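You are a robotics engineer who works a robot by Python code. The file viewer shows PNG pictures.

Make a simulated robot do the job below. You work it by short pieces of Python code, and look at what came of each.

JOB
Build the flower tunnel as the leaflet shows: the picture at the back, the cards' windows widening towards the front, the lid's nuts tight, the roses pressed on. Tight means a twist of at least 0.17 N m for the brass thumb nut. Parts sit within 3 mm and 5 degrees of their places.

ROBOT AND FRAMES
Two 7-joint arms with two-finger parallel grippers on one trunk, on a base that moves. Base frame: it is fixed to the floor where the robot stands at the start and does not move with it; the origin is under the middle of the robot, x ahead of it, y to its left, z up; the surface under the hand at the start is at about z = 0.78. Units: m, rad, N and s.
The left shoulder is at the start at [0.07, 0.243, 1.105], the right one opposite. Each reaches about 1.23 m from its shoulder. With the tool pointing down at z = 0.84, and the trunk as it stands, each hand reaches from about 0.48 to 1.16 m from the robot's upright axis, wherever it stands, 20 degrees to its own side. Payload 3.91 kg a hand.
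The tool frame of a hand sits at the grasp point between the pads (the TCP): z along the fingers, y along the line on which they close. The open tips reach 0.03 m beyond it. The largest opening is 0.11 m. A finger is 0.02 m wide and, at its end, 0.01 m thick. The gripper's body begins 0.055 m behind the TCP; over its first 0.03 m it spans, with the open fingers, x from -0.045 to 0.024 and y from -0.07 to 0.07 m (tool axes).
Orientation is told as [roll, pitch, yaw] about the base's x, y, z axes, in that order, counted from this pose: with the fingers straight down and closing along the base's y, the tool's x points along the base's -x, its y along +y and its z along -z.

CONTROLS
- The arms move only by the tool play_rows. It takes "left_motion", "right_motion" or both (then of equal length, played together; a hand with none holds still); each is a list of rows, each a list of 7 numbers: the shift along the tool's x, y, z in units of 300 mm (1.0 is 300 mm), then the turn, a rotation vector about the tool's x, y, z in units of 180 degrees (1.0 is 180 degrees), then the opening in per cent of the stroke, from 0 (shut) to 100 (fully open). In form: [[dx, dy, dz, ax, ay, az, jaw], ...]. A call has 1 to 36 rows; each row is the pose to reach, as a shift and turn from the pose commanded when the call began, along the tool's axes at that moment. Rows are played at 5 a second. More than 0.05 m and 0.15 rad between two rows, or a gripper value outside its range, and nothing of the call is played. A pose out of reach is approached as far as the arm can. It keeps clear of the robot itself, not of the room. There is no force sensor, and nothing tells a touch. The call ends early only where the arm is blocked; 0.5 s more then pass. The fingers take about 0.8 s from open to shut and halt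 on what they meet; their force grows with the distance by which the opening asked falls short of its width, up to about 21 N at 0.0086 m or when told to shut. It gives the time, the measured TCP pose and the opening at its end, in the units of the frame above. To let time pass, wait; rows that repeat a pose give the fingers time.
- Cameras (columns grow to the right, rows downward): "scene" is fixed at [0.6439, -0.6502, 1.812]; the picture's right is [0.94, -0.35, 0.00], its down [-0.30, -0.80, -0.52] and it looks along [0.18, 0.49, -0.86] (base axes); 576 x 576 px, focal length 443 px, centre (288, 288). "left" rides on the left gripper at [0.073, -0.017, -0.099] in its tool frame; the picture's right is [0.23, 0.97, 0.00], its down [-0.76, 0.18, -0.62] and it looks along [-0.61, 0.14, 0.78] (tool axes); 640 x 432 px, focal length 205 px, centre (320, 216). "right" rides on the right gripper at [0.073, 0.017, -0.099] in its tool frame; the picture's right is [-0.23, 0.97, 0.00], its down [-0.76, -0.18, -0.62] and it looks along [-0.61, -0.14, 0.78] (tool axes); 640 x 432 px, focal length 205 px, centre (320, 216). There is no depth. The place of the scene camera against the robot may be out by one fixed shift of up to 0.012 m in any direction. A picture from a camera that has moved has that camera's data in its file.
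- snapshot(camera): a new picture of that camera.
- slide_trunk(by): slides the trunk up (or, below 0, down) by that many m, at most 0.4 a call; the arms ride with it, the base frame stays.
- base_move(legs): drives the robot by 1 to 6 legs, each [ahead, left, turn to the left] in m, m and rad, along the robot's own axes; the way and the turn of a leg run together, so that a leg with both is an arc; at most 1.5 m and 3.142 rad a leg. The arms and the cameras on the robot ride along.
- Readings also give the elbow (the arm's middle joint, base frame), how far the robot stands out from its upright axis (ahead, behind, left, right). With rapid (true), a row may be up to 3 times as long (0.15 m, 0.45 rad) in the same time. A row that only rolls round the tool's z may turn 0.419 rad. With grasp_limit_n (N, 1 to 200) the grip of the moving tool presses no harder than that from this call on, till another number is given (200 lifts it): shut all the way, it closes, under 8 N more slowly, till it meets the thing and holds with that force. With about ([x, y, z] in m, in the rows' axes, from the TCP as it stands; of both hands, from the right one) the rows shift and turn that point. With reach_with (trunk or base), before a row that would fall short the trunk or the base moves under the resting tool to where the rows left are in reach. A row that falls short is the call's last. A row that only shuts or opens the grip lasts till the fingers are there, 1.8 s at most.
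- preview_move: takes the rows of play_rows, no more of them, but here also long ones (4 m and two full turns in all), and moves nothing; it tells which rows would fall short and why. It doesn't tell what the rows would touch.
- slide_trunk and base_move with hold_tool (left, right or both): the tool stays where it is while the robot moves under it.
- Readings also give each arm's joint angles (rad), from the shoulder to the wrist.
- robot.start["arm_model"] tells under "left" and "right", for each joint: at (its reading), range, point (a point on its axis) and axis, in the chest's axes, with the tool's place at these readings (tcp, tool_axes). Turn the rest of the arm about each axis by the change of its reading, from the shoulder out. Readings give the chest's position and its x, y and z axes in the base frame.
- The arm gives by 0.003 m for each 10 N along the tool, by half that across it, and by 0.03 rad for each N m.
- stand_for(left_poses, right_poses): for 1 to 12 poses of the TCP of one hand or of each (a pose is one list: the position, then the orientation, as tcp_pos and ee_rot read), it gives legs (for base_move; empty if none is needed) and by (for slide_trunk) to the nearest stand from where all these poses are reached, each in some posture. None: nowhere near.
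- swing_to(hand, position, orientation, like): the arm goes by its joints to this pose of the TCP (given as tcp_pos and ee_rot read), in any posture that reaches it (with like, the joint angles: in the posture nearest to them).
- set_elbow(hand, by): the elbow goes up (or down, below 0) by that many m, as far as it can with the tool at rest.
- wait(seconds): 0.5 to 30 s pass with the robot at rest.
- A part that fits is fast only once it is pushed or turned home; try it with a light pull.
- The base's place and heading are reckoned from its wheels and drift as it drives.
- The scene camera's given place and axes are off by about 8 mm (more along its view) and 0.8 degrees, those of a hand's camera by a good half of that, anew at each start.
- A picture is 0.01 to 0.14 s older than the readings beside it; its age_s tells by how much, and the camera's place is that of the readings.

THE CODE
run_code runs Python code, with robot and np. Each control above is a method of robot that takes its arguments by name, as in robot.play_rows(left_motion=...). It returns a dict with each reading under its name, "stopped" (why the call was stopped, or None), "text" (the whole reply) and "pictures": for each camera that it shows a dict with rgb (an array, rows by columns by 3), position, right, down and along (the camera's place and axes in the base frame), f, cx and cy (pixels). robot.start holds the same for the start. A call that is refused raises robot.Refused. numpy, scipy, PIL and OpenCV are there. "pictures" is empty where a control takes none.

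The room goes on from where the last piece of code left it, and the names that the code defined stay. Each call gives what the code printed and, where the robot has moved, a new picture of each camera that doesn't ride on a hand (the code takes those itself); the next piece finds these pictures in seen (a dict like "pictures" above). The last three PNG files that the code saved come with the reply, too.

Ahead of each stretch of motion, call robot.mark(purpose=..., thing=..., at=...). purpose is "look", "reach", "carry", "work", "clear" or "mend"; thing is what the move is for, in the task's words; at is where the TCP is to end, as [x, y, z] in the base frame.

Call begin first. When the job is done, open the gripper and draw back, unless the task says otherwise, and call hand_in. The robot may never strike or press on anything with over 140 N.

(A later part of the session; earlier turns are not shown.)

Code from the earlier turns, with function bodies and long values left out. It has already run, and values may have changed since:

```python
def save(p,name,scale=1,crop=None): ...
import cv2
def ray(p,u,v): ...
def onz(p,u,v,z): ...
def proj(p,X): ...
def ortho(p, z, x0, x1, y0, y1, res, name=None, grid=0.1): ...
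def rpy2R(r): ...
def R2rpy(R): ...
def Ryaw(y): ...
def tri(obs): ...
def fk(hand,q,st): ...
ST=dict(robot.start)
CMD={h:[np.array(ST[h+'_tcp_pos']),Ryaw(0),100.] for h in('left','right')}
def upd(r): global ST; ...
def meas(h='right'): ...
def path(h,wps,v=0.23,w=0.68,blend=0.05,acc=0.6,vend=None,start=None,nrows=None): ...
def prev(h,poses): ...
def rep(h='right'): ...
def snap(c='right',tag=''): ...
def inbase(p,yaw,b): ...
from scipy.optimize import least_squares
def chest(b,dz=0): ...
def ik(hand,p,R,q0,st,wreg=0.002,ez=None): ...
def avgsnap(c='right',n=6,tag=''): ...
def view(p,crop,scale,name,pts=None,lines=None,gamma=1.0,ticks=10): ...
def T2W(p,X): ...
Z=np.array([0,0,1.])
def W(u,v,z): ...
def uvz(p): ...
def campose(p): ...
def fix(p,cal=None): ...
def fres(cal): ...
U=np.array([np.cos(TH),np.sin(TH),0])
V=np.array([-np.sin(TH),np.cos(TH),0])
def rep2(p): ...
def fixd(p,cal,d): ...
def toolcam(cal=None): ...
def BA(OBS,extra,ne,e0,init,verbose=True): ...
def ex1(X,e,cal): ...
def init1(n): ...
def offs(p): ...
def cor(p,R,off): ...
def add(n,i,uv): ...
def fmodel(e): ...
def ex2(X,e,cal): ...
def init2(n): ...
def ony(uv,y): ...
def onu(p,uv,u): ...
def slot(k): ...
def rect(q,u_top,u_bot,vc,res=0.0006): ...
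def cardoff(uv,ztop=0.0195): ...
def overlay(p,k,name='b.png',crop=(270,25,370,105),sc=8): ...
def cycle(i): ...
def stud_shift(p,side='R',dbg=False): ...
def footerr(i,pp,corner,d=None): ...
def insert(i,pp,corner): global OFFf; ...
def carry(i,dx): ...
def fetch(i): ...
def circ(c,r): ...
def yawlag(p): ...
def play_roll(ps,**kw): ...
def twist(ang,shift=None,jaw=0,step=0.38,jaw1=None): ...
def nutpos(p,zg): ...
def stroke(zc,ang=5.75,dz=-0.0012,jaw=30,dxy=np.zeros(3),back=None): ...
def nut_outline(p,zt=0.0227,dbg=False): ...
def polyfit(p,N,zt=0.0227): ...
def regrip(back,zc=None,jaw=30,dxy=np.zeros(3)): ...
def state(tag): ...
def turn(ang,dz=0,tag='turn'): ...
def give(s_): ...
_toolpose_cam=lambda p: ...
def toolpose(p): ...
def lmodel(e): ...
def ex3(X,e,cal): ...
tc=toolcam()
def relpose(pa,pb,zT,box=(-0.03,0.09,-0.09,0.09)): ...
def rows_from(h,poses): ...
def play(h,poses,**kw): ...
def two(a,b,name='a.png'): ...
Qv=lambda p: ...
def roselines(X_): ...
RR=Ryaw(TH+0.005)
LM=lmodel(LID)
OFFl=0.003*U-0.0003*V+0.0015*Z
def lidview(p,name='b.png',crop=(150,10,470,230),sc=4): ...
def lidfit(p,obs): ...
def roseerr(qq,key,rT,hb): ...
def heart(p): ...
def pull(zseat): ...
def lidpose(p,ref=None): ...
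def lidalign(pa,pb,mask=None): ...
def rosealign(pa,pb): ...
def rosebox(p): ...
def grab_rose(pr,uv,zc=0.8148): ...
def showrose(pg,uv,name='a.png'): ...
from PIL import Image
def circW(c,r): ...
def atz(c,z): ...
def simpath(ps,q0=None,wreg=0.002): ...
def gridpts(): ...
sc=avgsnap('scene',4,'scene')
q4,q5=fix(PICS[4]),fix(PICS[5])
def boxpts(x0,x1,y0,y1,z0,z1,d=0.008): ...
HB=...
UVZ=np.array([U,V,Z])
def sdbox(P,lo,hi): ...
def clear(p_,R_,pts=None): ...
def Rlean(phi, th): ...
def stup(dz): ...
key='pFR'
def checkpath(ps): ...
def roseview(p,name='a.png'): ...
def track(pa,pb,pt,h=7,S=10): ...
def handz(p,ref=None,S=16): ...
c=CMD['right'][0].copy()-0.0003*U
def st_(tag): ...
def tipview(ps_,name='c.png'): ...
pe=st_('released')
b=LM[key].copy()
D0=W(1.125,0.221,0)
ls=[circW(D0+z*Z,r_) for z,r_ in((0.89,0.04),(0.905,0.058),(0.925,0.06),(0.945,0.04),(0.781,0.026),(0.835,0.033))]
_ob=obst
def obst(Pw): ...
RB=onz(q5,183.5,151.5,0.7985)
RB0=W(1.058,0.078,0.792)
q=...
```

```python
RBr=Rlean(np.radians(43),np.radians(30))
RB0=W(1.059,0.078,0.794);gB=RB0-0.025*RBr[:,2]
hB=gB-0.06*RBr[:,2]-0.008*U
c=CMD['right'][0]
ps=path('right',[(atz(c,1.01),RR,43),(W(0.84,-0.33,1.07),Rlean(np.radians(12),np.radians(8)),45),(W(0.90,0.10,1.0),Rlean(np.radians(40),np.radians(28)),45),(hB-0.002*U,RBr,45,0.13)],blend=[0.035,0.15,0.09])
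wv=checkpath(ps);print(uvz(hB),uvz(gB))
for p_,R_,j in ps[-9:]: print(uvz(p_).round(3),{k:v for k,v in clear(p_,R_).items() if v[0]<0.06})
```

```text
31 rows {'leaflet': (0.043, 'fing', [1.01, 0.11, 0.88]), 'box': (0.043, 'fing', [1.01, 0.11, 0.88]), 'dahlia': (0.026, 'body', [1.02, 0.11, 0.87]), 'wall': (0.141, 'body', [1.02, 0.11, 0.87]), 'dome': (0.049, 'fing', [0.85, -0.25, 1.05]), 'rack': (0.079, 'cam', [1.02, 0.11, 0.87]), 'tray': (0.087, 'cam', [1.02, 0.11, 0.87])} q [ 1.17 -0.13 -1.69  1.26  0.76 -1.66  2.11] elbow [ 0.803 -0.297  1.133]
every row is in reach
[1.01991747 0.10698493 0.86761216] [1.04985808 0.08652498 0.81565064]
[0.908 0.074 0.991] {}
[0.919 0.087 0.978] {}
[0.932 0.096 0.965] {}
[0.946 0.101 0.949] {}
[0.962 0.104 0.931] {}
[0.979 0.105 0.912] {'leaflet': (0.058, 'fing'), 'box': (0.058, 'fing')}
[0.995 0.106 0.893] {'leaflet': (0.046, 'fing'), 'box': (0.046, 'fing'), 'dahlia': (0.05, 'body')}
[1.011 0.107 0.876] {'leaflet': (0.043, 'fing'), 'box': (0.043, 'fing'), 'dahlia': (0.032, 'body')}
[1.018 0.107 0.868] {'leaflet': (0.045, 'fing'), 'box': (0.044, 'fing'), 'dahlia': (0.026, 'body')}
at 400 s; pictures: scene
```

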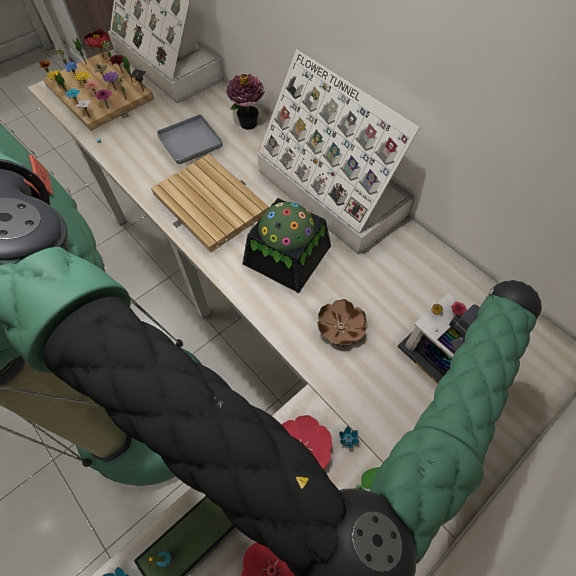

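```python
hB=W(1.005,0.107,0.882)
ps=path('right',[(atz(c,1.01),RR,43),(W(0.84,-0.33,1.075),Rlean(np.radians(12),np.radians(8)),45),(W(0.895,0.10,1.005),Rlean(np.radians(40),np.radians(28)),45),(hB,RBr,45,0.13)],blend=[0.035,0.15,0.09])
robot.mark(purpose='reach',thing='rose',at=[float(x) for x in gB])
r=play('right',ps);rep();print('elbow',uvz(np.array(ST['right_elbow'])).round(3),ST['chest position'])
pr=avgsnap('right',4,'above rose4');rep2(pr)
q=fix(pr);print(proj(q,W(1.06,0.0775,0.7985)))
view(q,(260,100,380,200),8,'a.png',gamma=0.7,ticks=5)
ls=[circW(W(1.117,0.216,z),r_) for z,r_ in((0.875,0.063),(0.93,0.063),(0.781,0.03),(0.83,0.037))]+[[W(0.994,0.02,0.781),W(0.994,0.02,0.856),W(1.159,0.02,1.123)],[W(0.994,0.02,0.781),W(1.207,0.02,0.781)]]
view(q,(0,0,640,432),2,'b.png',gamma=0.85,lines=ls)
sc2=avgsnap('scene',4,'scene');view(sc2,(150,40,330,200),6,'c.png',gamma=0.8)
```

```text
t 407.5 right [0.8941 0.4683 0.88  ] [-0.004, -0.521, -0.363] gap 0.049 err mm [-1.8  0.4 -2. ] mrad [-2.3  3.7 10.3] q [1.29, -0.124, -1.813, 1.353, 0.913, -1.627, 2.224] elb [0.8815, 0.0172, 1.186]
elbow [ 0.826 -0.307  1.186] [0.2909, 0.0098, 1.3403]
cam-derived tcp uvz [1.0029 0.107  0.8793] cmd [1.005 0.107 0.882] read [1.0035 0.108  0.88  ] rot vs RC (u,v,z) mrad [  257.9  -601.6 -2246.8] read [  260.2  -600.6 -2246.4]
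[337.55556695 153.05748325]
at 408 s; pictures: scene, a.png, b.png, c.png
```

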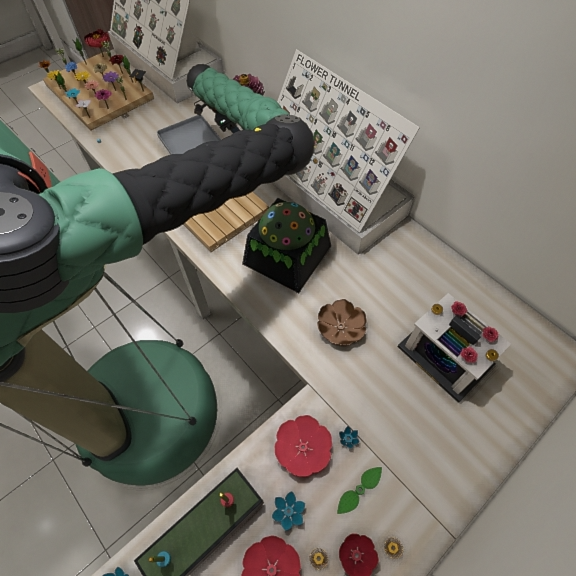

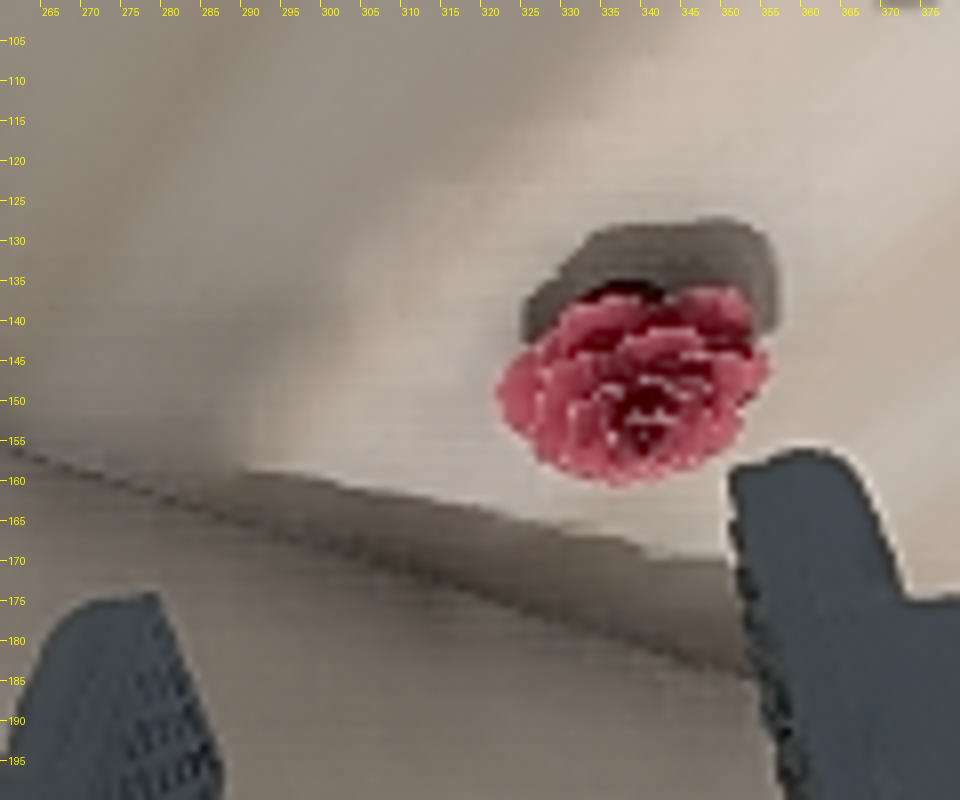

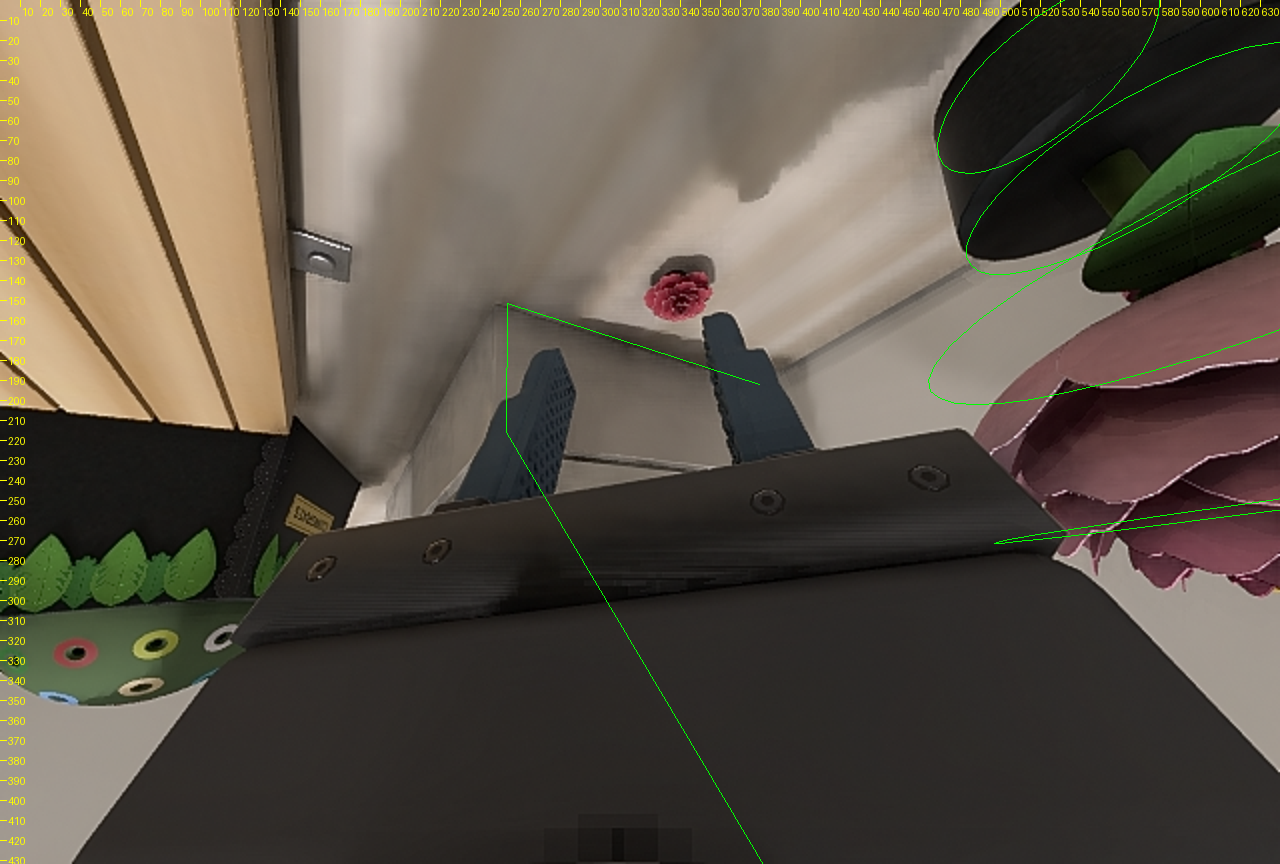

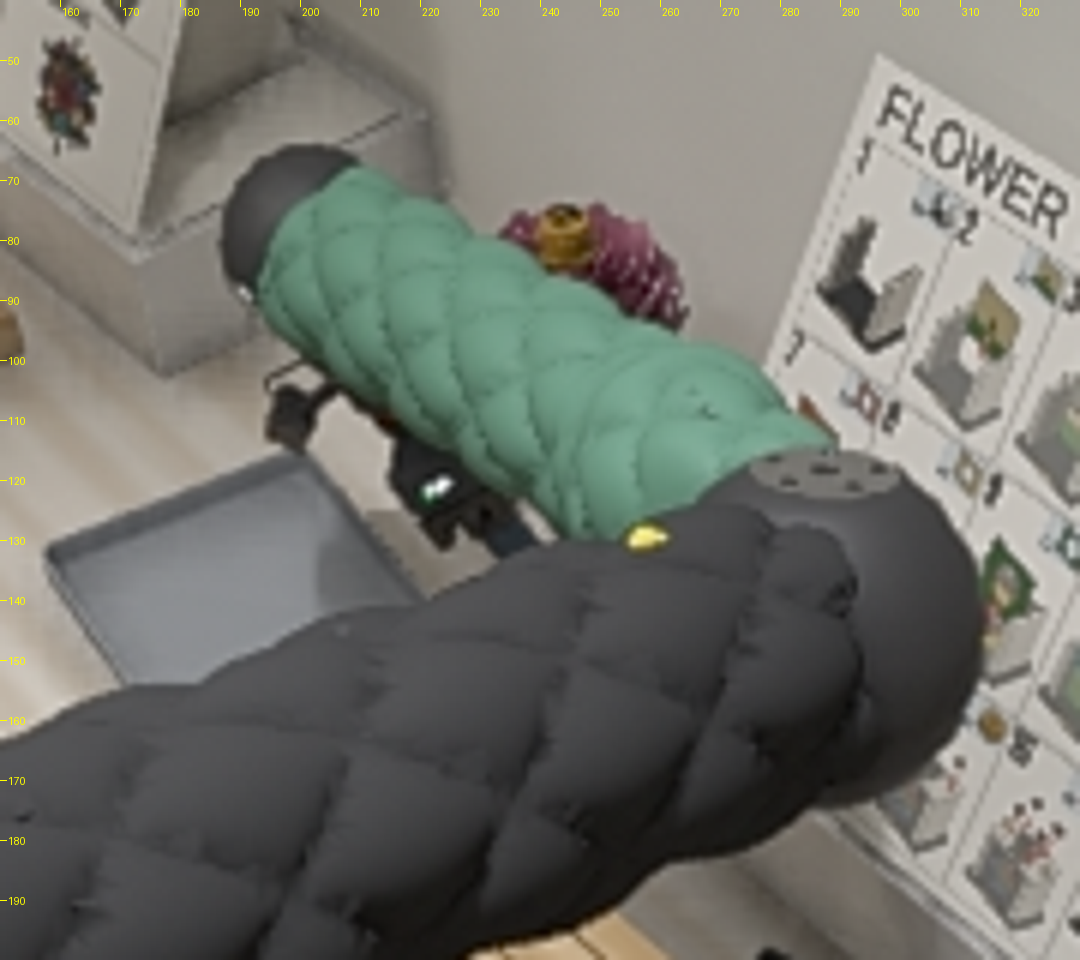

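```python
X,res=tri([(q,340.2,151.6),(q5,183.5,151.5)]);print(uvz(X).round(4),res)
for z in (0.797,0.7985,0.80): print(uvz(onz(q,340.2,151.6,z)).round(4))
Xl,res=tri([(q,542,139),(sc,230.3,108.8)]);print('leaf',uvz(Xl).round(3),res)
print('box corner',uvz(onz(q,249,152,0.781)).round(4),uvz(onz(q,330,177,0.781)).round(4),'pot',uvz(onz(q,467,66,0.781)).round(4))
def rl(b): return [circW(b+0.011*Z,0.017),circW(b+0.018*Z,0.009),circW(b+0.0175*Z,0.0005)]
b=onz(q,340.2,151.6,0.7985);b[2]=0.781
view(q,(310,120,370,170),14,'a.png',gamma=0.7,ticks=5,lines=rl(b)+[circW(b,0.005)])
```

```text
[1.0628 0.0782 0.7955] [array([-0.5, -0.4]), array([-0.5,  0.3])]
[1.0624 0.0793 0.797 ]
[1.0609 0.0805 0.7985]
[1.0595 0.0818 0.8   ]
leaf [1.042 0.2   0.889] [array([7.3, 2.8]), array([0.1, 0.8])]
box corner [0.9898 0.0171 0.781 ] [1.1002 0.0186 0.781 ] pot [1.0991 0.1892 0.781 ]
at 408 s; pictures: a.png
```

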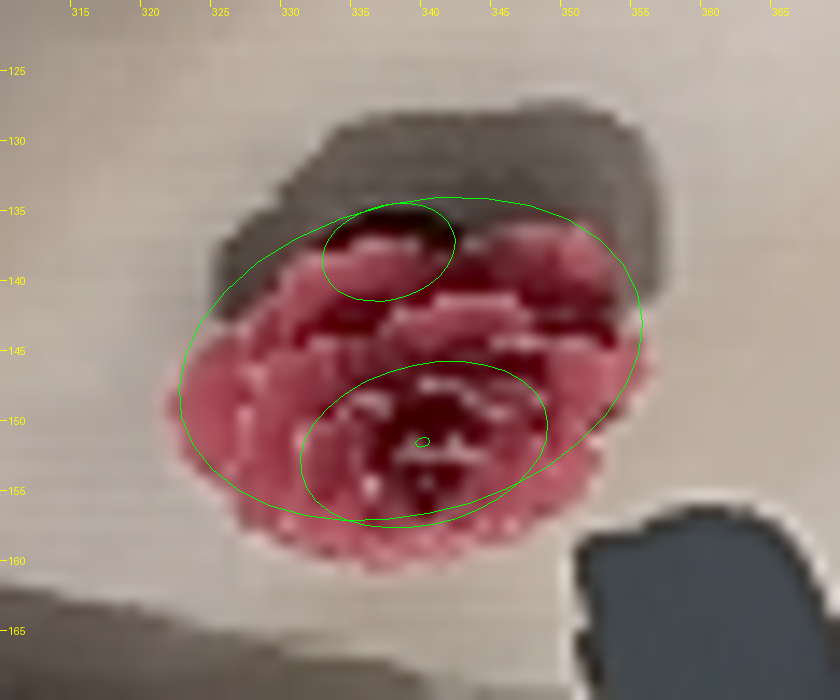

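```python
RB0=W(1.0615,0.0797,0.7942);gB=RB0-0.025*RBr[:,2]
off=toolpose(pr)[0]-CMD['right'][0];print(uvz(off).round(4));off[2]=-0.0012
tg=gB-off*0.8
ps=path('right',[(tg-0.035*RBr[:,2],RBr,44,0.1),(tg,RBr,42,0.05)],blend=0.012)
for p_,R_,j in ps: print(uvz(p_).round(3),{k:v for k,v in clear(p_+off,R_).items() if v[0]<0.04})
robot.mark(purpose='reach',thing='rose',at=[float(x) for x in gB])
r=play('right',ps+[(tg,RBr,0)]);rep();print('elbow',uvz(np.array(ST['right_elbow'])).round(3))
pg=avgsnap('right',4,'rose4 gripped');rep2(pg);qg=fix(pg)
b=RB0.copy();b[2]=0.781
view(qg,(280,145,355,215),9,'a.png',gamma=0.55,ticks=5,lines=rl(b)+[circW(b,0.005)])
view(qg,(0,0,640,432),2,'b.png',gamma=0.85,lines=ls)
```

```text
[-0.0021  0.     -0.0027]
[1.016 0.105 0.871] {'dahlia': (0.031, 'body')}
[1.029 0.102 0.859] {'box': (0.039, 'fing'), 'dahlia': (0.023, 'body')}
[1.04  0.1   0.847] {'leaflet': (0.038, 'body'), 'box': (0.037, 'fing'), 'dahlia': (0.018, 'body')}
[1.044 0.097 0.84 ] {'leaflet': (0.031, 'body'), 'box': (0.034, 'fing'), 'dahlia': (0.017, 'body')}
[1.048 0.094 0.832] {'leaflet': (0.026, 'body'), 'box': (0.031, 'fing'), 'dahlia': (0.017, 'body')}
[1.051 0.091 0.824] {'leaflet': (0.021, 'body'), 'box': (0.028, 'fing'), 'dahlia': (0.017, 'body')}
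[1.054 0.088 0.817] {'leaflet': (0.018, 'body'), 'box': (0.025, 'fing'), 'dahlia': (0.017, 'body')}
t 410.3 right [0.9483 0.469  0.8142] [-0.014, -0.522, -0.365] gap 0.0343 err mm [-0.   0.6 -2.6] mrad [-10.7   5.9   3.3] q [1.23, -0.145, -1.845, 1.169, 0.871, -1.508, 2.131] elb [0.8683, 0.0263, 1.1544]
elbow [ 0.818 -0.294  1.154]
cam-derived tcp uvz [1.0536 0.0883 0.8145] cmd [1.054  0.0882 0.8168] read [1.0542 0.0888 0.8142] rot vs RC (u,v,z) mrad [  250.4  -607.1 -2250.6] read [  249.1  -607.6 -2250.6]
at 410 s; pictures: scene, a.png, b.png
```

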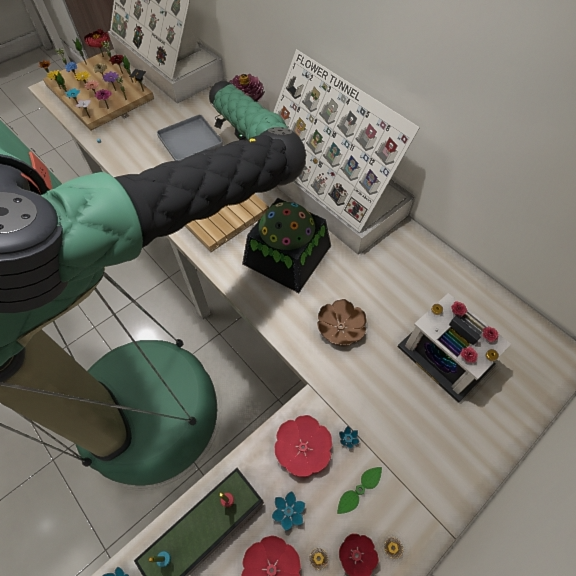

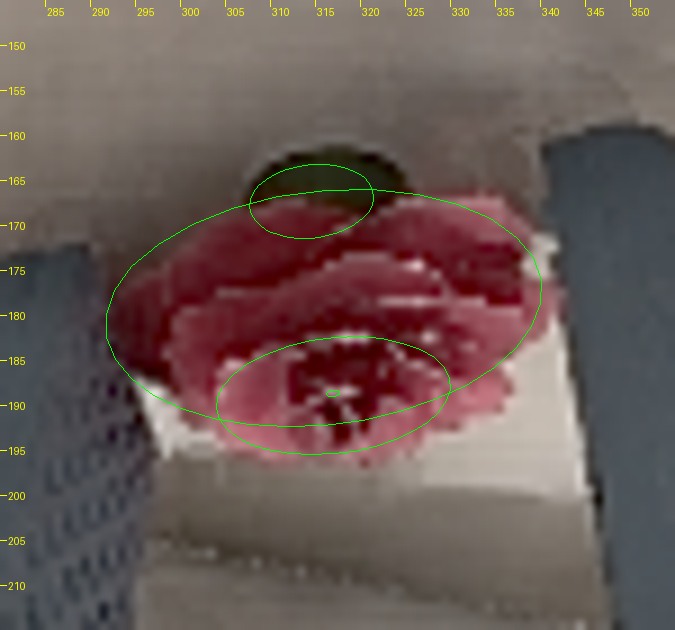

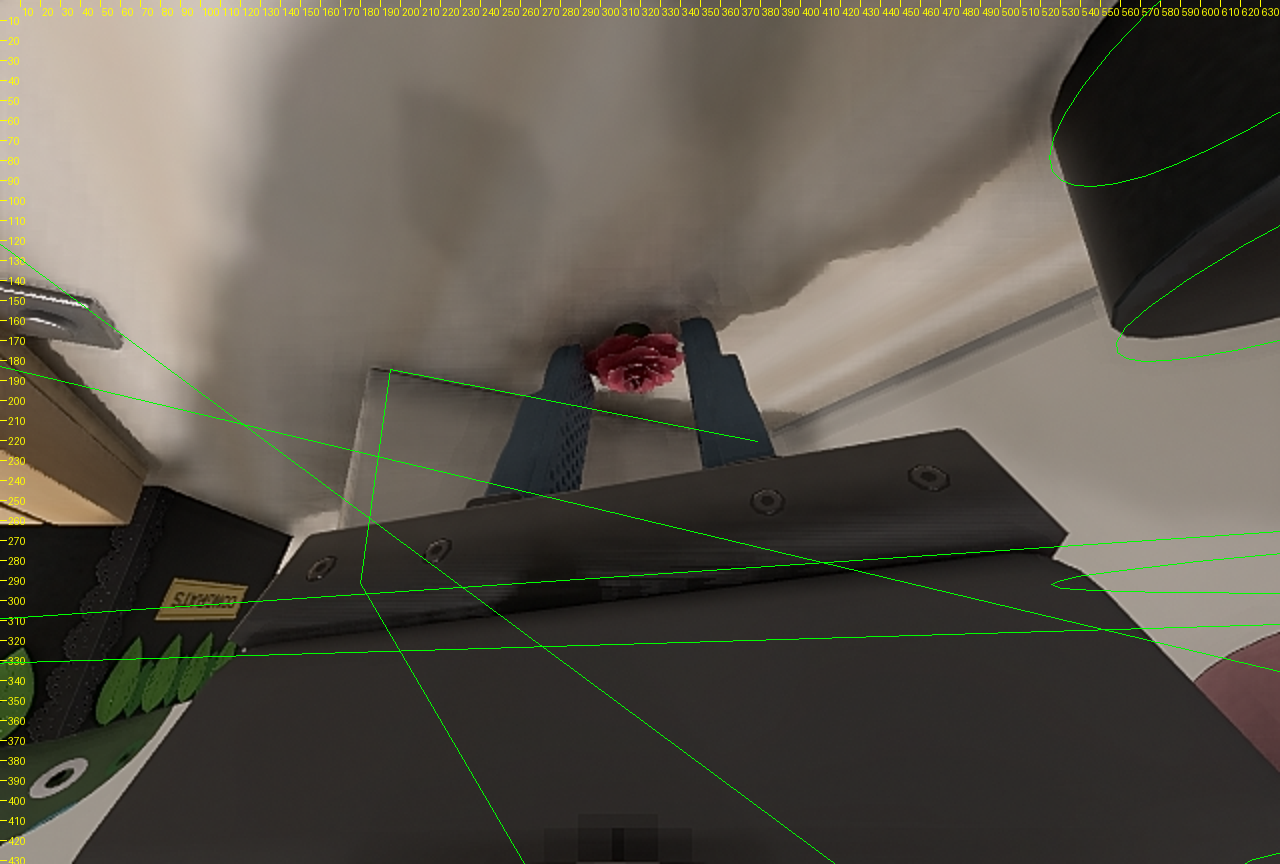

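```python
dvec=-np.cos(np.radians(43))*U+np.sin(np.radians(43))*V;yv=RBr[:,1]
# foot outline points read from the picture
fp=np.array([(307.3,167.0),(308.3,164.8),(311,162.6),(314,161.5),(317,161.1),(320,161.4),(323,162.8),(325.0,165.5)])
def footfit(qg,zt,r0=None):
    P=np.array([onz(qg,*uv,zt) for uv in fp])
    s=least_squares(lambda x:np.linalg.norm(P[:,:2]-x[:2],axis=1)-(r0 or x[2]),np.r_[RB0[:2],0.0063]);return np.r_[s.x[:2],zt],s.x[2]
for zt in (0.782,0.781,0.780):
    F,r_=footfit(qg,zt);F2,_=footfit(qg,zt,0.0063);print(zt,uvz(F).round(4),round(r_,4),'d,y',round((F-RB0)@dvec*1e3,1),round((F-RB0)@yv*1e3,1),'| fixed r',round((F2-RB0)@dvec*1e3,1),round((F2-RB0)@yv*1e3,1))
F,_=footfit(qg,0.7803,0.0063)
tp,Rt=toolpose(pg)[:2];fT=Rt.T@(F-tp);print('foot in tool',fT.round(4),'up in tool',(Rt.T@Z).round(3))
view(qg,(295,152,340,180),20,'a.png',gamma=0.5,ticks=5,lines=[circW(F,0.0063)])
key='pFL';RP=Rlean(0.005*-1,np.radians(30))
g=LM[key]+0.007*Z-RP@fT;tgt=g-0.0035*U+0.001*V-0.001*Z
c0=CMD['right'][0]
ps=path('right',[(c0-0.05*RBr[:,2]-0.008*U,RBr,0,0.1),(W(0.895,0.10,1.005),RBr,0),(W(0.82,-0.30,1.08),Rlean(np.radians(20),np.radians(30)),0),(atz(tgt,1.02)-0.01*U,RP,0),(tgt,RP,0,0.1)],blend=[0.025,0.09,0.15,0.04])
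wv=checkpath(ps);print(uvz(g))
```

```text
0.782 [1.061  0.0821 0.782 ] 0.0063 d,y 2.0 1.5 | fixed r 2.0 1.5
0.781 [1.0619 0.081  0.781 ] 0.0063 d,y 0.6 1.3 | fixed r 0.7 1.3
0.78 [1.0628 0.0799 0.78  ] 0.0064 d,y -0.8 1.1 | fixed r -0.7 1.1
foot in tool [0.0067 0.0006 0.0356] up in tool [-0.499 -0.011 -0.867]
30 rows {'leaflet': (0.025, 'body', [1.05, 0.09, 0.83]), 'box': (0.03, 'fing', [1.05, 0.09, 0.83]), 'dahlia': (0.017, 'body', [1.05, 0.09, 0.83]), 'wall': (0.113, 'body', [1.05, 0.09, 0.83]), 'dome': (0.061, 'fing', [0.84, -0.24, 1.06]), 'rack': (0.057, 'cam', [1.05, 0.09, 0.83]), 'tray': (0.053, 'cam', [1.05, 0.09, 0.83])} q [ 1.53  1.45 -1.97  1.94  1.09 -0.7   0.6 ] elbow [ 0.35  -0.884  1.329]
every row is in reach
[ 0.88038809 -0.73549585  0.960898  ]
at 410 s; pictures: scene, a.png
```

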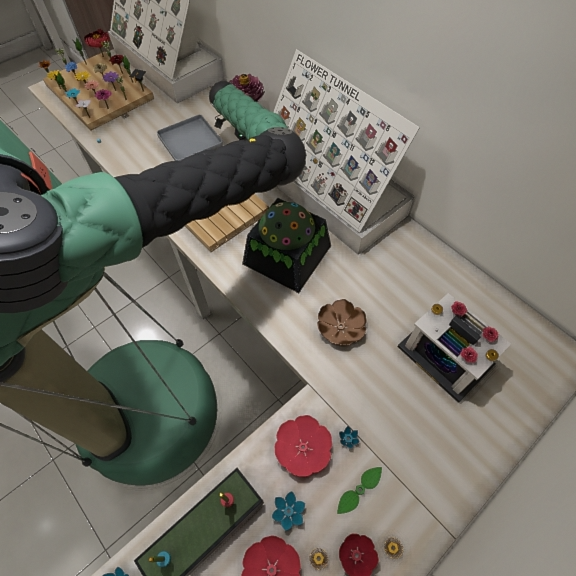

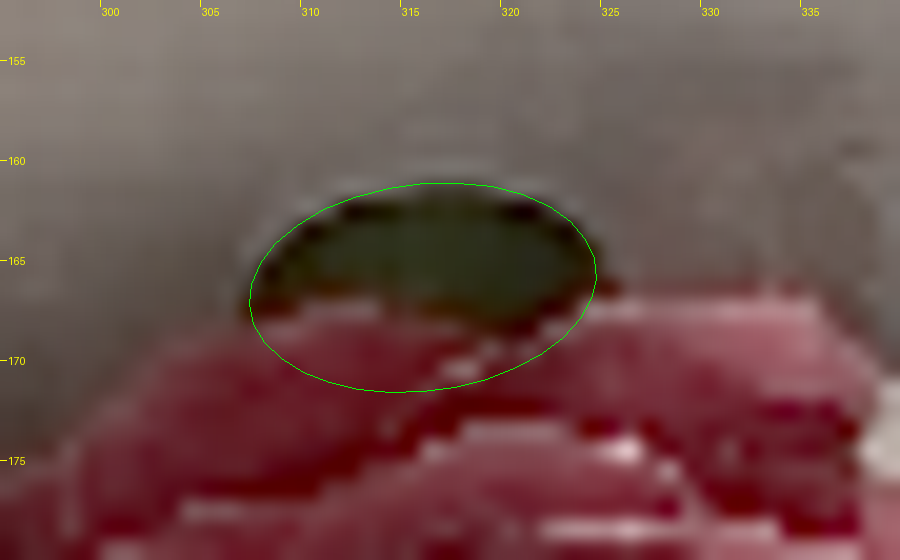

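```python
robot.mark(purpose='carry',thing='rose',at=[float(x) for x in g])
r=play('right',ps);rep()
p=avgsnap('right',4,'rose4 over peg');rep2(p);print(rosebox(p),rosebox(pg))
lidview(p,crop=(110,90,430,260),sc=4)
q=fix(p);print({k:proj(q,LM[k]).round(1) for k in LM if k[1]=='F'})
def footview(q,name='a.png'):
    F=T2W(q,fT);b=LM[key].copy();b[2]=0.9123
    view(q,(280,135,355,205),11,name,gamma=0.6,ticks=5,lines=[circW(F,0.0063),circW(LM[key],0.0028),circW(b,0.0033)])
footview(q)
```

```text
t 417.5 right [ 1.0885 -0.3626  0.9613] [-0.006, -0.52, 0.386] gap 0.0342 err mm [ 3.4 -0.6  1.4] mrad [-6.2  1.4  2.8] q [1.527, 1.456, -1.953, 1.955, 1.077, -0.723, 0.613] elb [0.6531, -0.7042, 1.3258]
cam-derived tcp uvz [ 0.8802 -0.7378  0.9617] cmd [ 0.8769 -0.7345  0.9599] read [ 0.8799 -0.7363  0.9613] rot vs RC (u,v,z) mrad [  405.9  -408.6 -1523.8] read [  404.7  -409.5 -1523.2]
[ 319.95  187.23   13.58   12.83 1639.2 ] [ 316.53  179.62   12.85    8.39 1272.21]
{'cFR': array([142.2, 167.3]), 'sFR': array([213. , 150.2]), 'pFR': array([215.7, 179.9]), 'cFL': array([378.6, 110.1]), 'sFL': array([289.5, 131.7]), 'pFL': array([318.3, 157.4])}
at 417 s; pictures: scene, b.png, a.png
```

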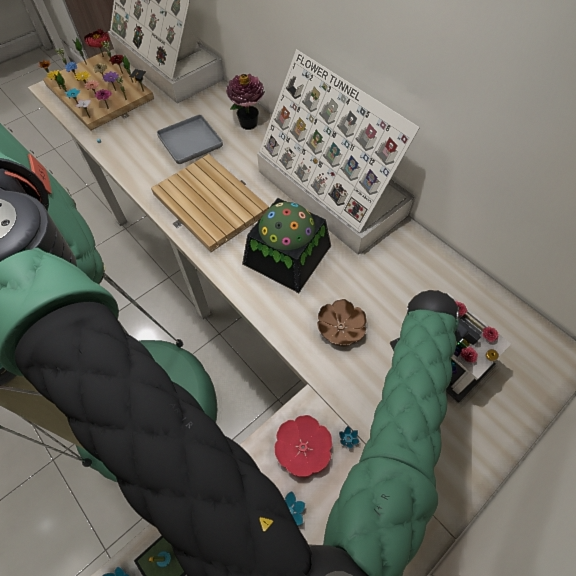

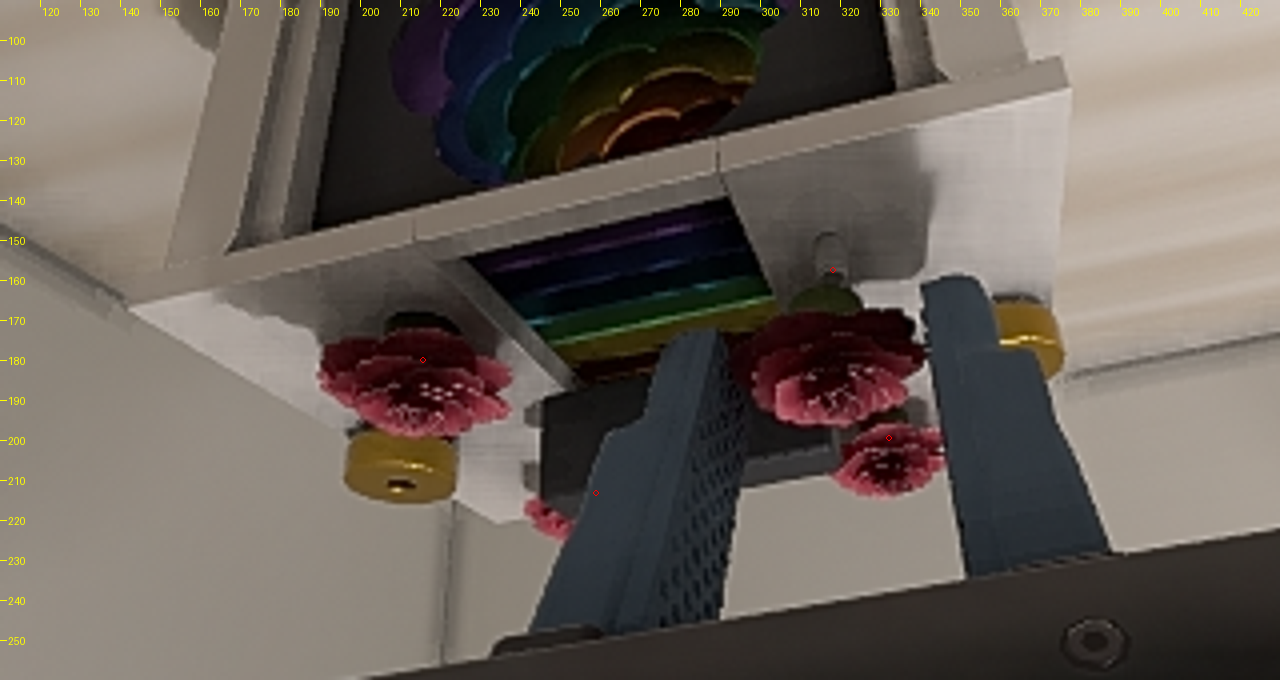

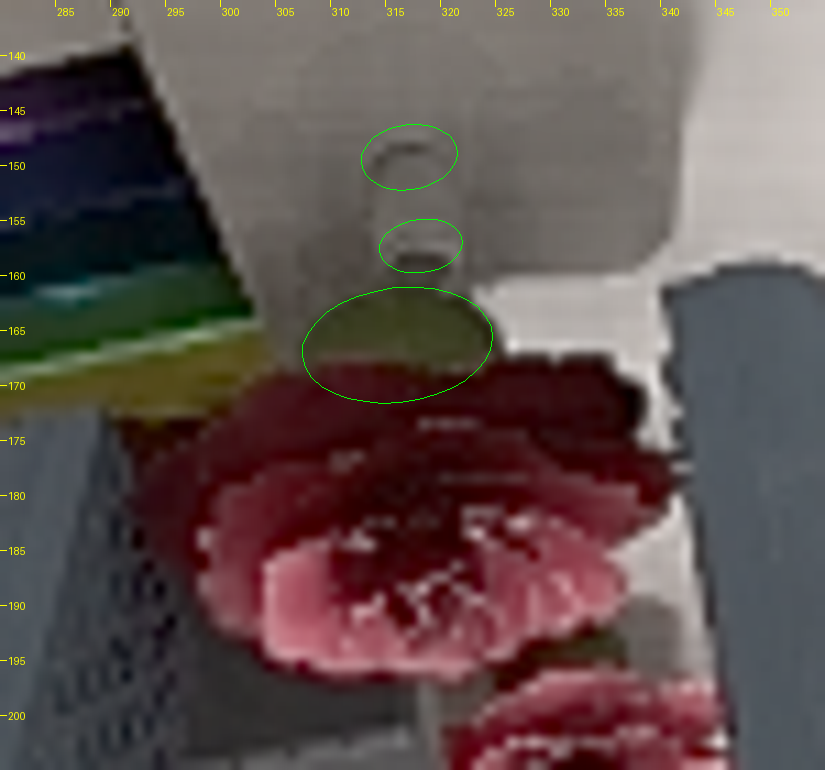

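```python
def patches(p_,cs,name='c.png',h=12,s=14,gam=0.7):
    ims=[]
    for cx,cy in cs:
        cx,cy=int(round(cx)),int(round(cy))
        view(p_,(cx-h,cy-h,cx+h,cy+h),s,'tmp_.png',gamma=gam,ticks=5);im=np.array(Image.open('tmp_.png').convert('RGB')).astype(np.float32)
        ims.append(im)
    while len(ims)%3: ims.append(ims[0]*0)
    Image.fromarray(np.vstack([np.hstack(ims[i:i+3]) for i in range(0,len(ims),3)]).astype(np.uint8)).save(name)
patches(q,[(145,166),(213,150),(289,132),(376,111),(318,155),(215,172)])
a=np.asarray(p['rgb'],np.float32)[142:168,305:331].mean(2);a=np.clip((a-a.min())/(np.percentile(a,85)-a.min()),0,1)
Image.fromarray((cv2.resize(a,None,fx=24,fy=24,interpolation=cv2.INTER_CUBIC).clip(0,1)*255).astype(np.uint8)).save('a.png')
```

```text
at 417 s; pictures: tmp_.png, c.png, a.png
```

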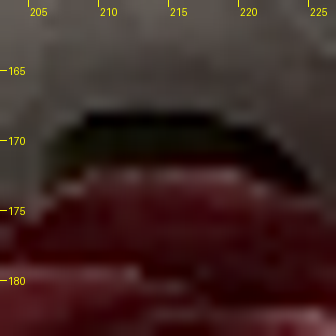

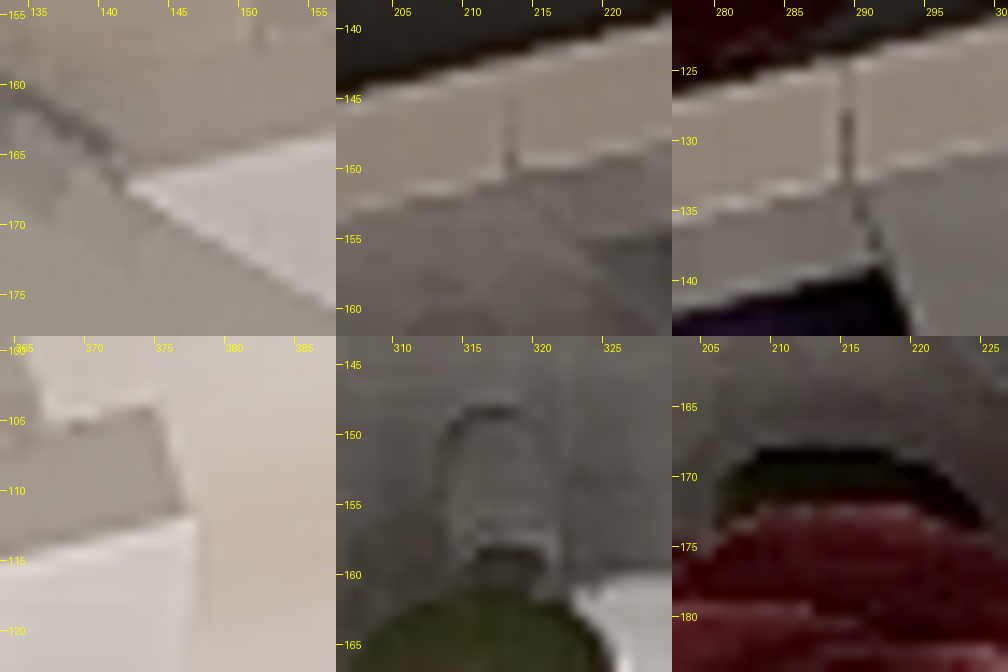

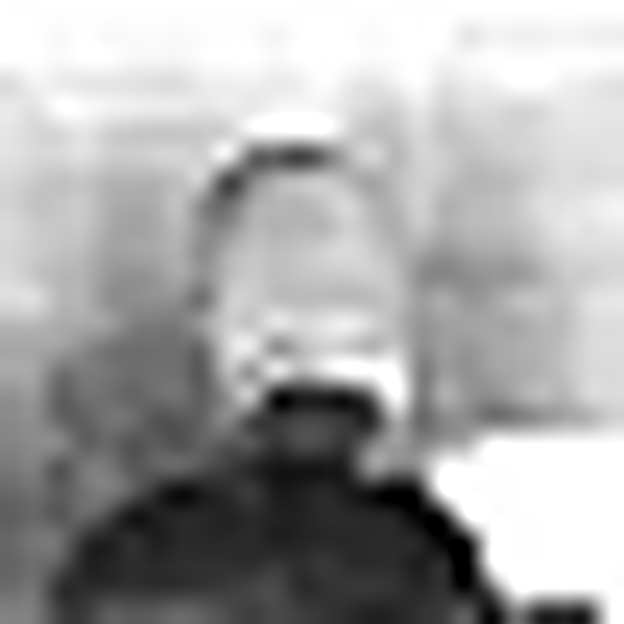

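```python
OB4={'cFR':(141.3,167.2),'sFR':(213.6,150.5),'sFL':(289.5,133.0),'cFL':(377.8,111.9),'pFL':(318.2,159.7)}
qq=lidfit(p,OB4)
F=T2W(qq,fT);e_=LM[key]-F;print('peg minus foot',(uvz(e_)*1e3).round(1))
b=LM[key].copy();b[2]=0.9123
print('base front edge model',proj(qq,b-0.003*U).round(1),'peg top on z',uvz(onz(qq,318.2,159.7,0.9197)-LM[key]).round(4))
b2=LM['pFR'].copy();b2[2]=0.9123
view(qq,(185,155,245,205),14,'b.png',gamma=0.6,ticks=5,lines=[circW(b2,0.0063)]+rl(b2))
footview(qq)
```

```text
fit res px [ 0.4  0.4 -0.6  0.4  0.  -0.   0.3  0.3 -0.2 -1.1] shift [-0.9  0.4 -0.3] [-0.7  0.   7.9]
peg minus foot [ 1.2  1.9 -7.5]
base front edge model [316.1 148. ] peg top on z [ 0.0014 -0.0001 -0.    ]
at 417 s; pictures: b.png, a.png
```

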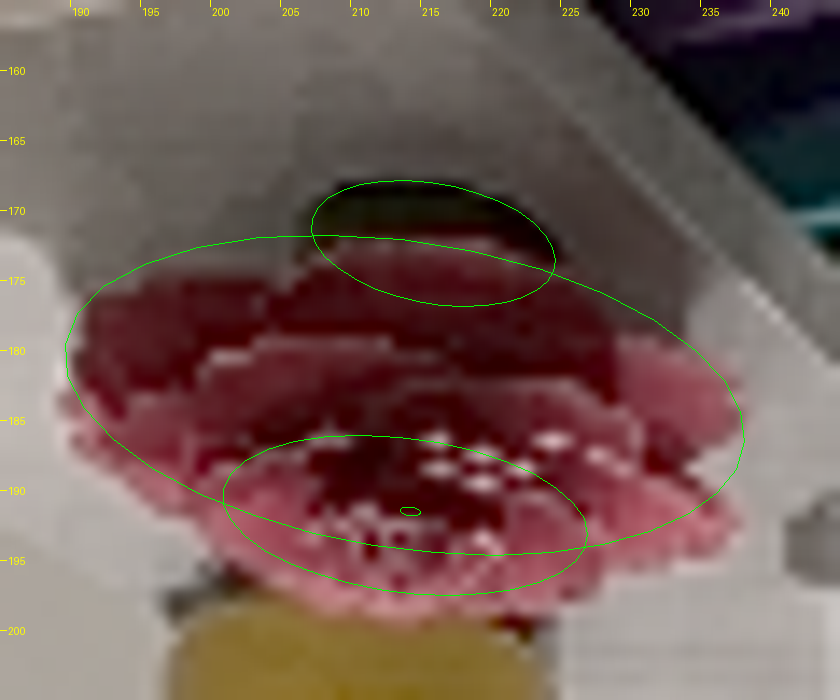

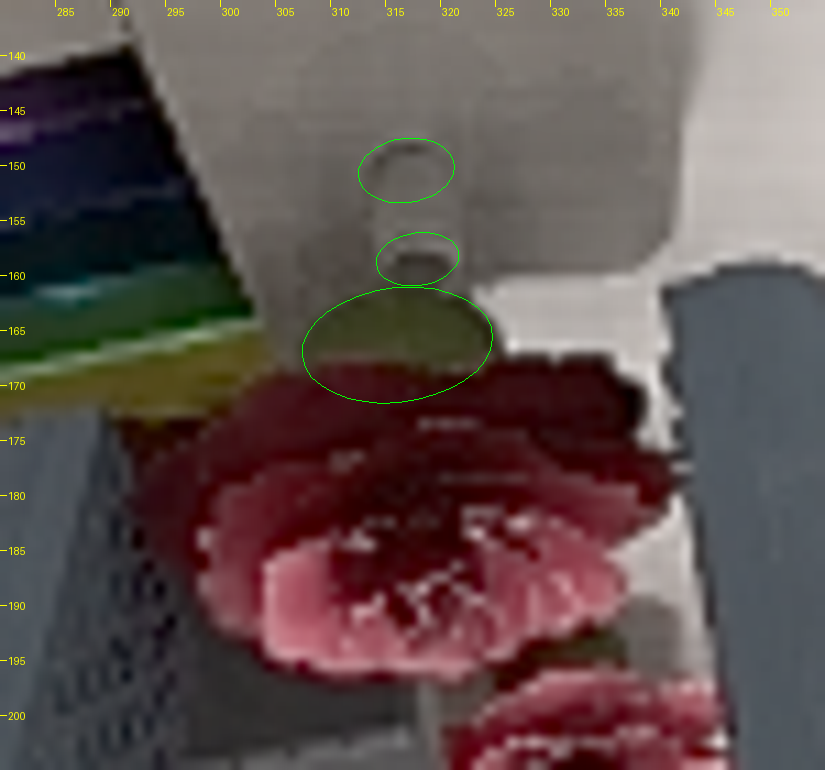

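```python
c=CMD['right'][0]+0.0013*U+0.0019*V;a=c-0.003*Z;c=c-0.012*Z
robot.mark(purpose='carry',thing='rose',at=[float(x) for x in c+OFFl])
r=play('right',path('right',[(a,RP,0,0.02),(c,RP,0,0.013)],blend=0.001));rep()
p2=avgsnap('right',4,'rose4 half on');rep2(p2)
OBc={k:v for k,v in OB4.items() if k!='pFL'}
def lidq(p_,ref,ob,guess=None):
    qa,qb=fix(ref),fix(p_)
    o={}
    for k,v in ob.items():
        A=np.asarray(ref['rgb'],np.float32).mean(2);B=np.asarray(p_['rgb'],np.float32).mean(2)
        d=proj(qb,LM[k])-proj(qa,LM[k]);h=6;S=4;kk=8
        T=cv2.resize(cv2.getRectSubPix(A,(2*h+1,2*h+1),(v[0]-0.5,v[1]-0.5)),None,fx=kk,fy=kk,interpolation=cv2.INTER_CUBIC)
        I=cv2.resize(cv2.getRectSubPix(B,(2*(h+S)+1,2*(h+S)+1),(float(v[0]+d[0]-0.5),float(v[1]+d[1]-0.5))),None,fx=kk,fy=kk,interpolation=cv2.INTER_CUBIC)
        _,m,_,l=cv2.minMaxLoc(cv2.matchTemplate(I,T,cv2.TM_CCOEFF_NORMED));o[k]=np.array(v)+d+np.array(l)/kk-S
    print({k:v.round(1) for k,v in o.items()})
    return lidfit(p_,o),o
q0_=lidfit(p,OBc);print('before',(uvz(LM[key]-T2W(q0_,fT))*1e3).round(1))
qq,o2=lidq(p2,p,OBc);print('peg minus foot',(uvz(LM[key]-T2W(qq,fT))*1e3).round(1))
footview(qq);lidview(p2,crop=(110,90,430,260),sc=4)
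```

```text
t 418.9 right [ 1.0886 -0.3608  0.9501] [-0.006, -0.518, 0.384] gap 0.0342 err mm [ 3.  -1.   2.2] mrad [-6.9  3.3  0.8] q [1.508, 1.443, -1.957, 1.948, 1.054, -0.71, 0.637] elb [0.6608, -0.6996, 1.3204]
cam-derived tcp uvz [ 0.8805 -0.7353  0.9501] cmd [ 0.8782 -0.7326  0.9479] read [ 0.8806 -0.7347  0.9501] rot vs RC (u,v,z) mrad [  401.6  -408.5 -1525.3] read [  402.8  -408.5 -1525.4]
fit res px [ 0.5  0.2 -0.6  0.2 -0.1 -0.3  0.2 -0. ] shift [-0.9  0.4 -0. ] [-0.3 -0.1  7.4]
before [ 1.2  1.9 -7.7]
{'cFR': array([134.9, 181.1]), 'sFR': array([208.1, 164.6]), 'sFL': array([286.7, 147. ]), 'cFL': array([378.1, 125.8])}
fit res px [ 0.3  0.1 -0.2  0.1 -0.3 -0.3  0.2  0. ] shift [-0.3  0.4 -0.2] [-0.1 -0.   4.7]
peg minus foot [ 0.4 -0.4  4.1]
at 419 s; pictures: scene, a.png, b.png
```

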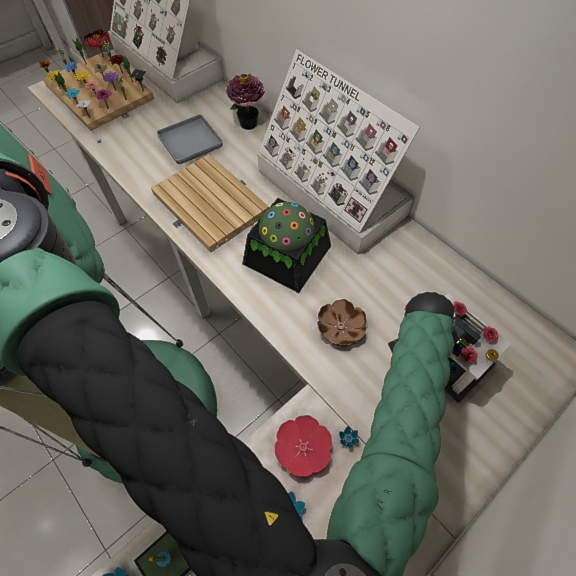

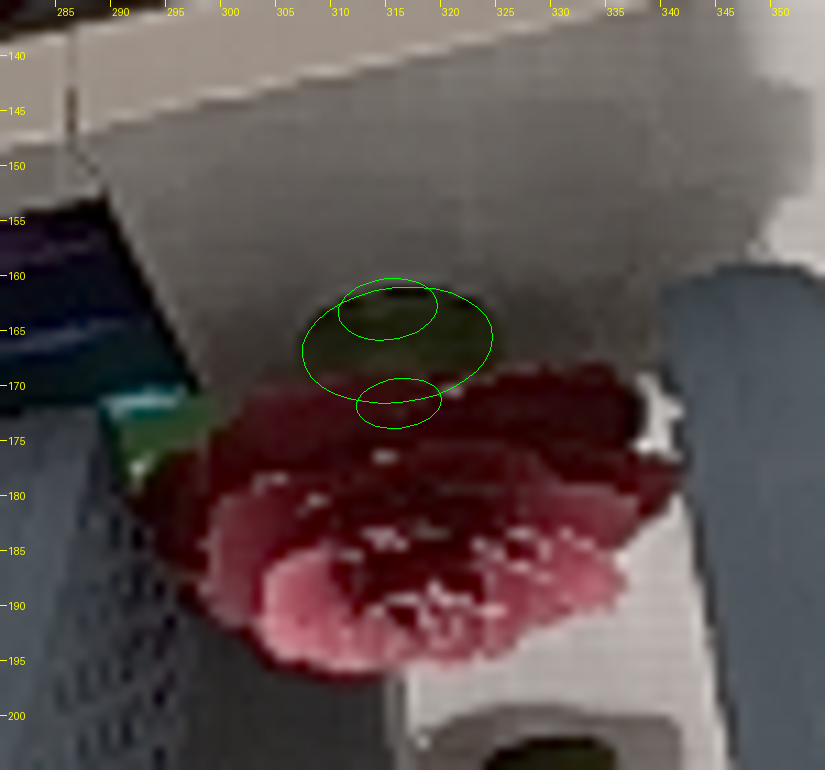

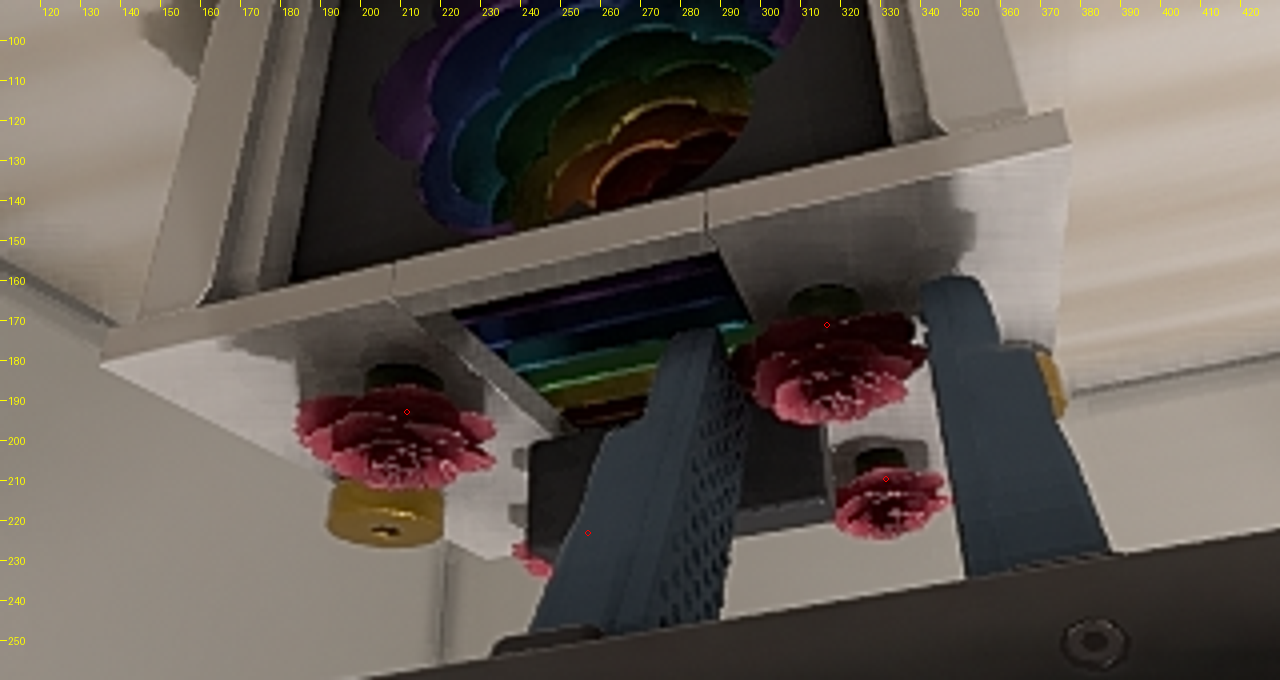

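```python
c0=CMD['right'][0].copy();a=c0-0.0038*Z-0.0006*U;c=a-0.0072*Z+0.0015*U
robot.mark(purpose='work',thing='rose',at=[float(x) for x in a+OFFl])
r=play('right',path('right',[(a,RP,0,0.015),(c,RP,0,0.02)],blend=0.001)+[(c,RP,0)]);rep()
p3=avgsnap('right',4,'rose4 pressed');rep2(p3)
qq,o3=lidq(p3,p,OBc);print('peg minus foot',(uvz(LM[key]-T2W(qq,fT))*1e3).round(1))
b=LM[key].copy();b[2]=0.9123
view(qq,(280,140,355,205),12,'a.png',gamma=0.55,ticks=5,lines=[circW(b,0.0063)]+rl(b));lidview(p3,crop=(110,90,430,260),sc=4)
```

```text
t 420.1 right [ 1.0881 -0.3601  0.9464] [-0.015, -0.524, 0.388] gap 0.0336 err mm [ 1.7 -0.7  9.5] mrad [-11.9  -5.2   0.3] q [1.534, 1.435, -1.997, 1.943, 1.037, -0.696, 0.653] elb [0.6623, -0.6999, 1.3237]
cam-derived tcp uvz [ 0.8803 -0.7349  0.9462] cmd [ 0.8791 -0.7326  0.9369] read [ 0.8804 -0.7338  0.9464] rot vs RC (u,v,z) mrad [  401.6  -418.2 -1522.5] read [  401.4  -419.1 -1523. ]
{'cFR': array([133.5, 184.8]), 'sFR': array([207.6, 168.6]), 'sFL': array([286.6, 151.8]), 'cFL': array([379.6, 131.5])}
fit res px [ 0.3  0.  -0.4  0.3  0.  -0.2  0.1 -0.1] shift [-0.3  0.3 -0.2] [-0.3 -0.1  5.8]
peg minus foot [ 0.4 -0.5  7.8]
at 420 s; pictures: scene, a.png, b.png
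```

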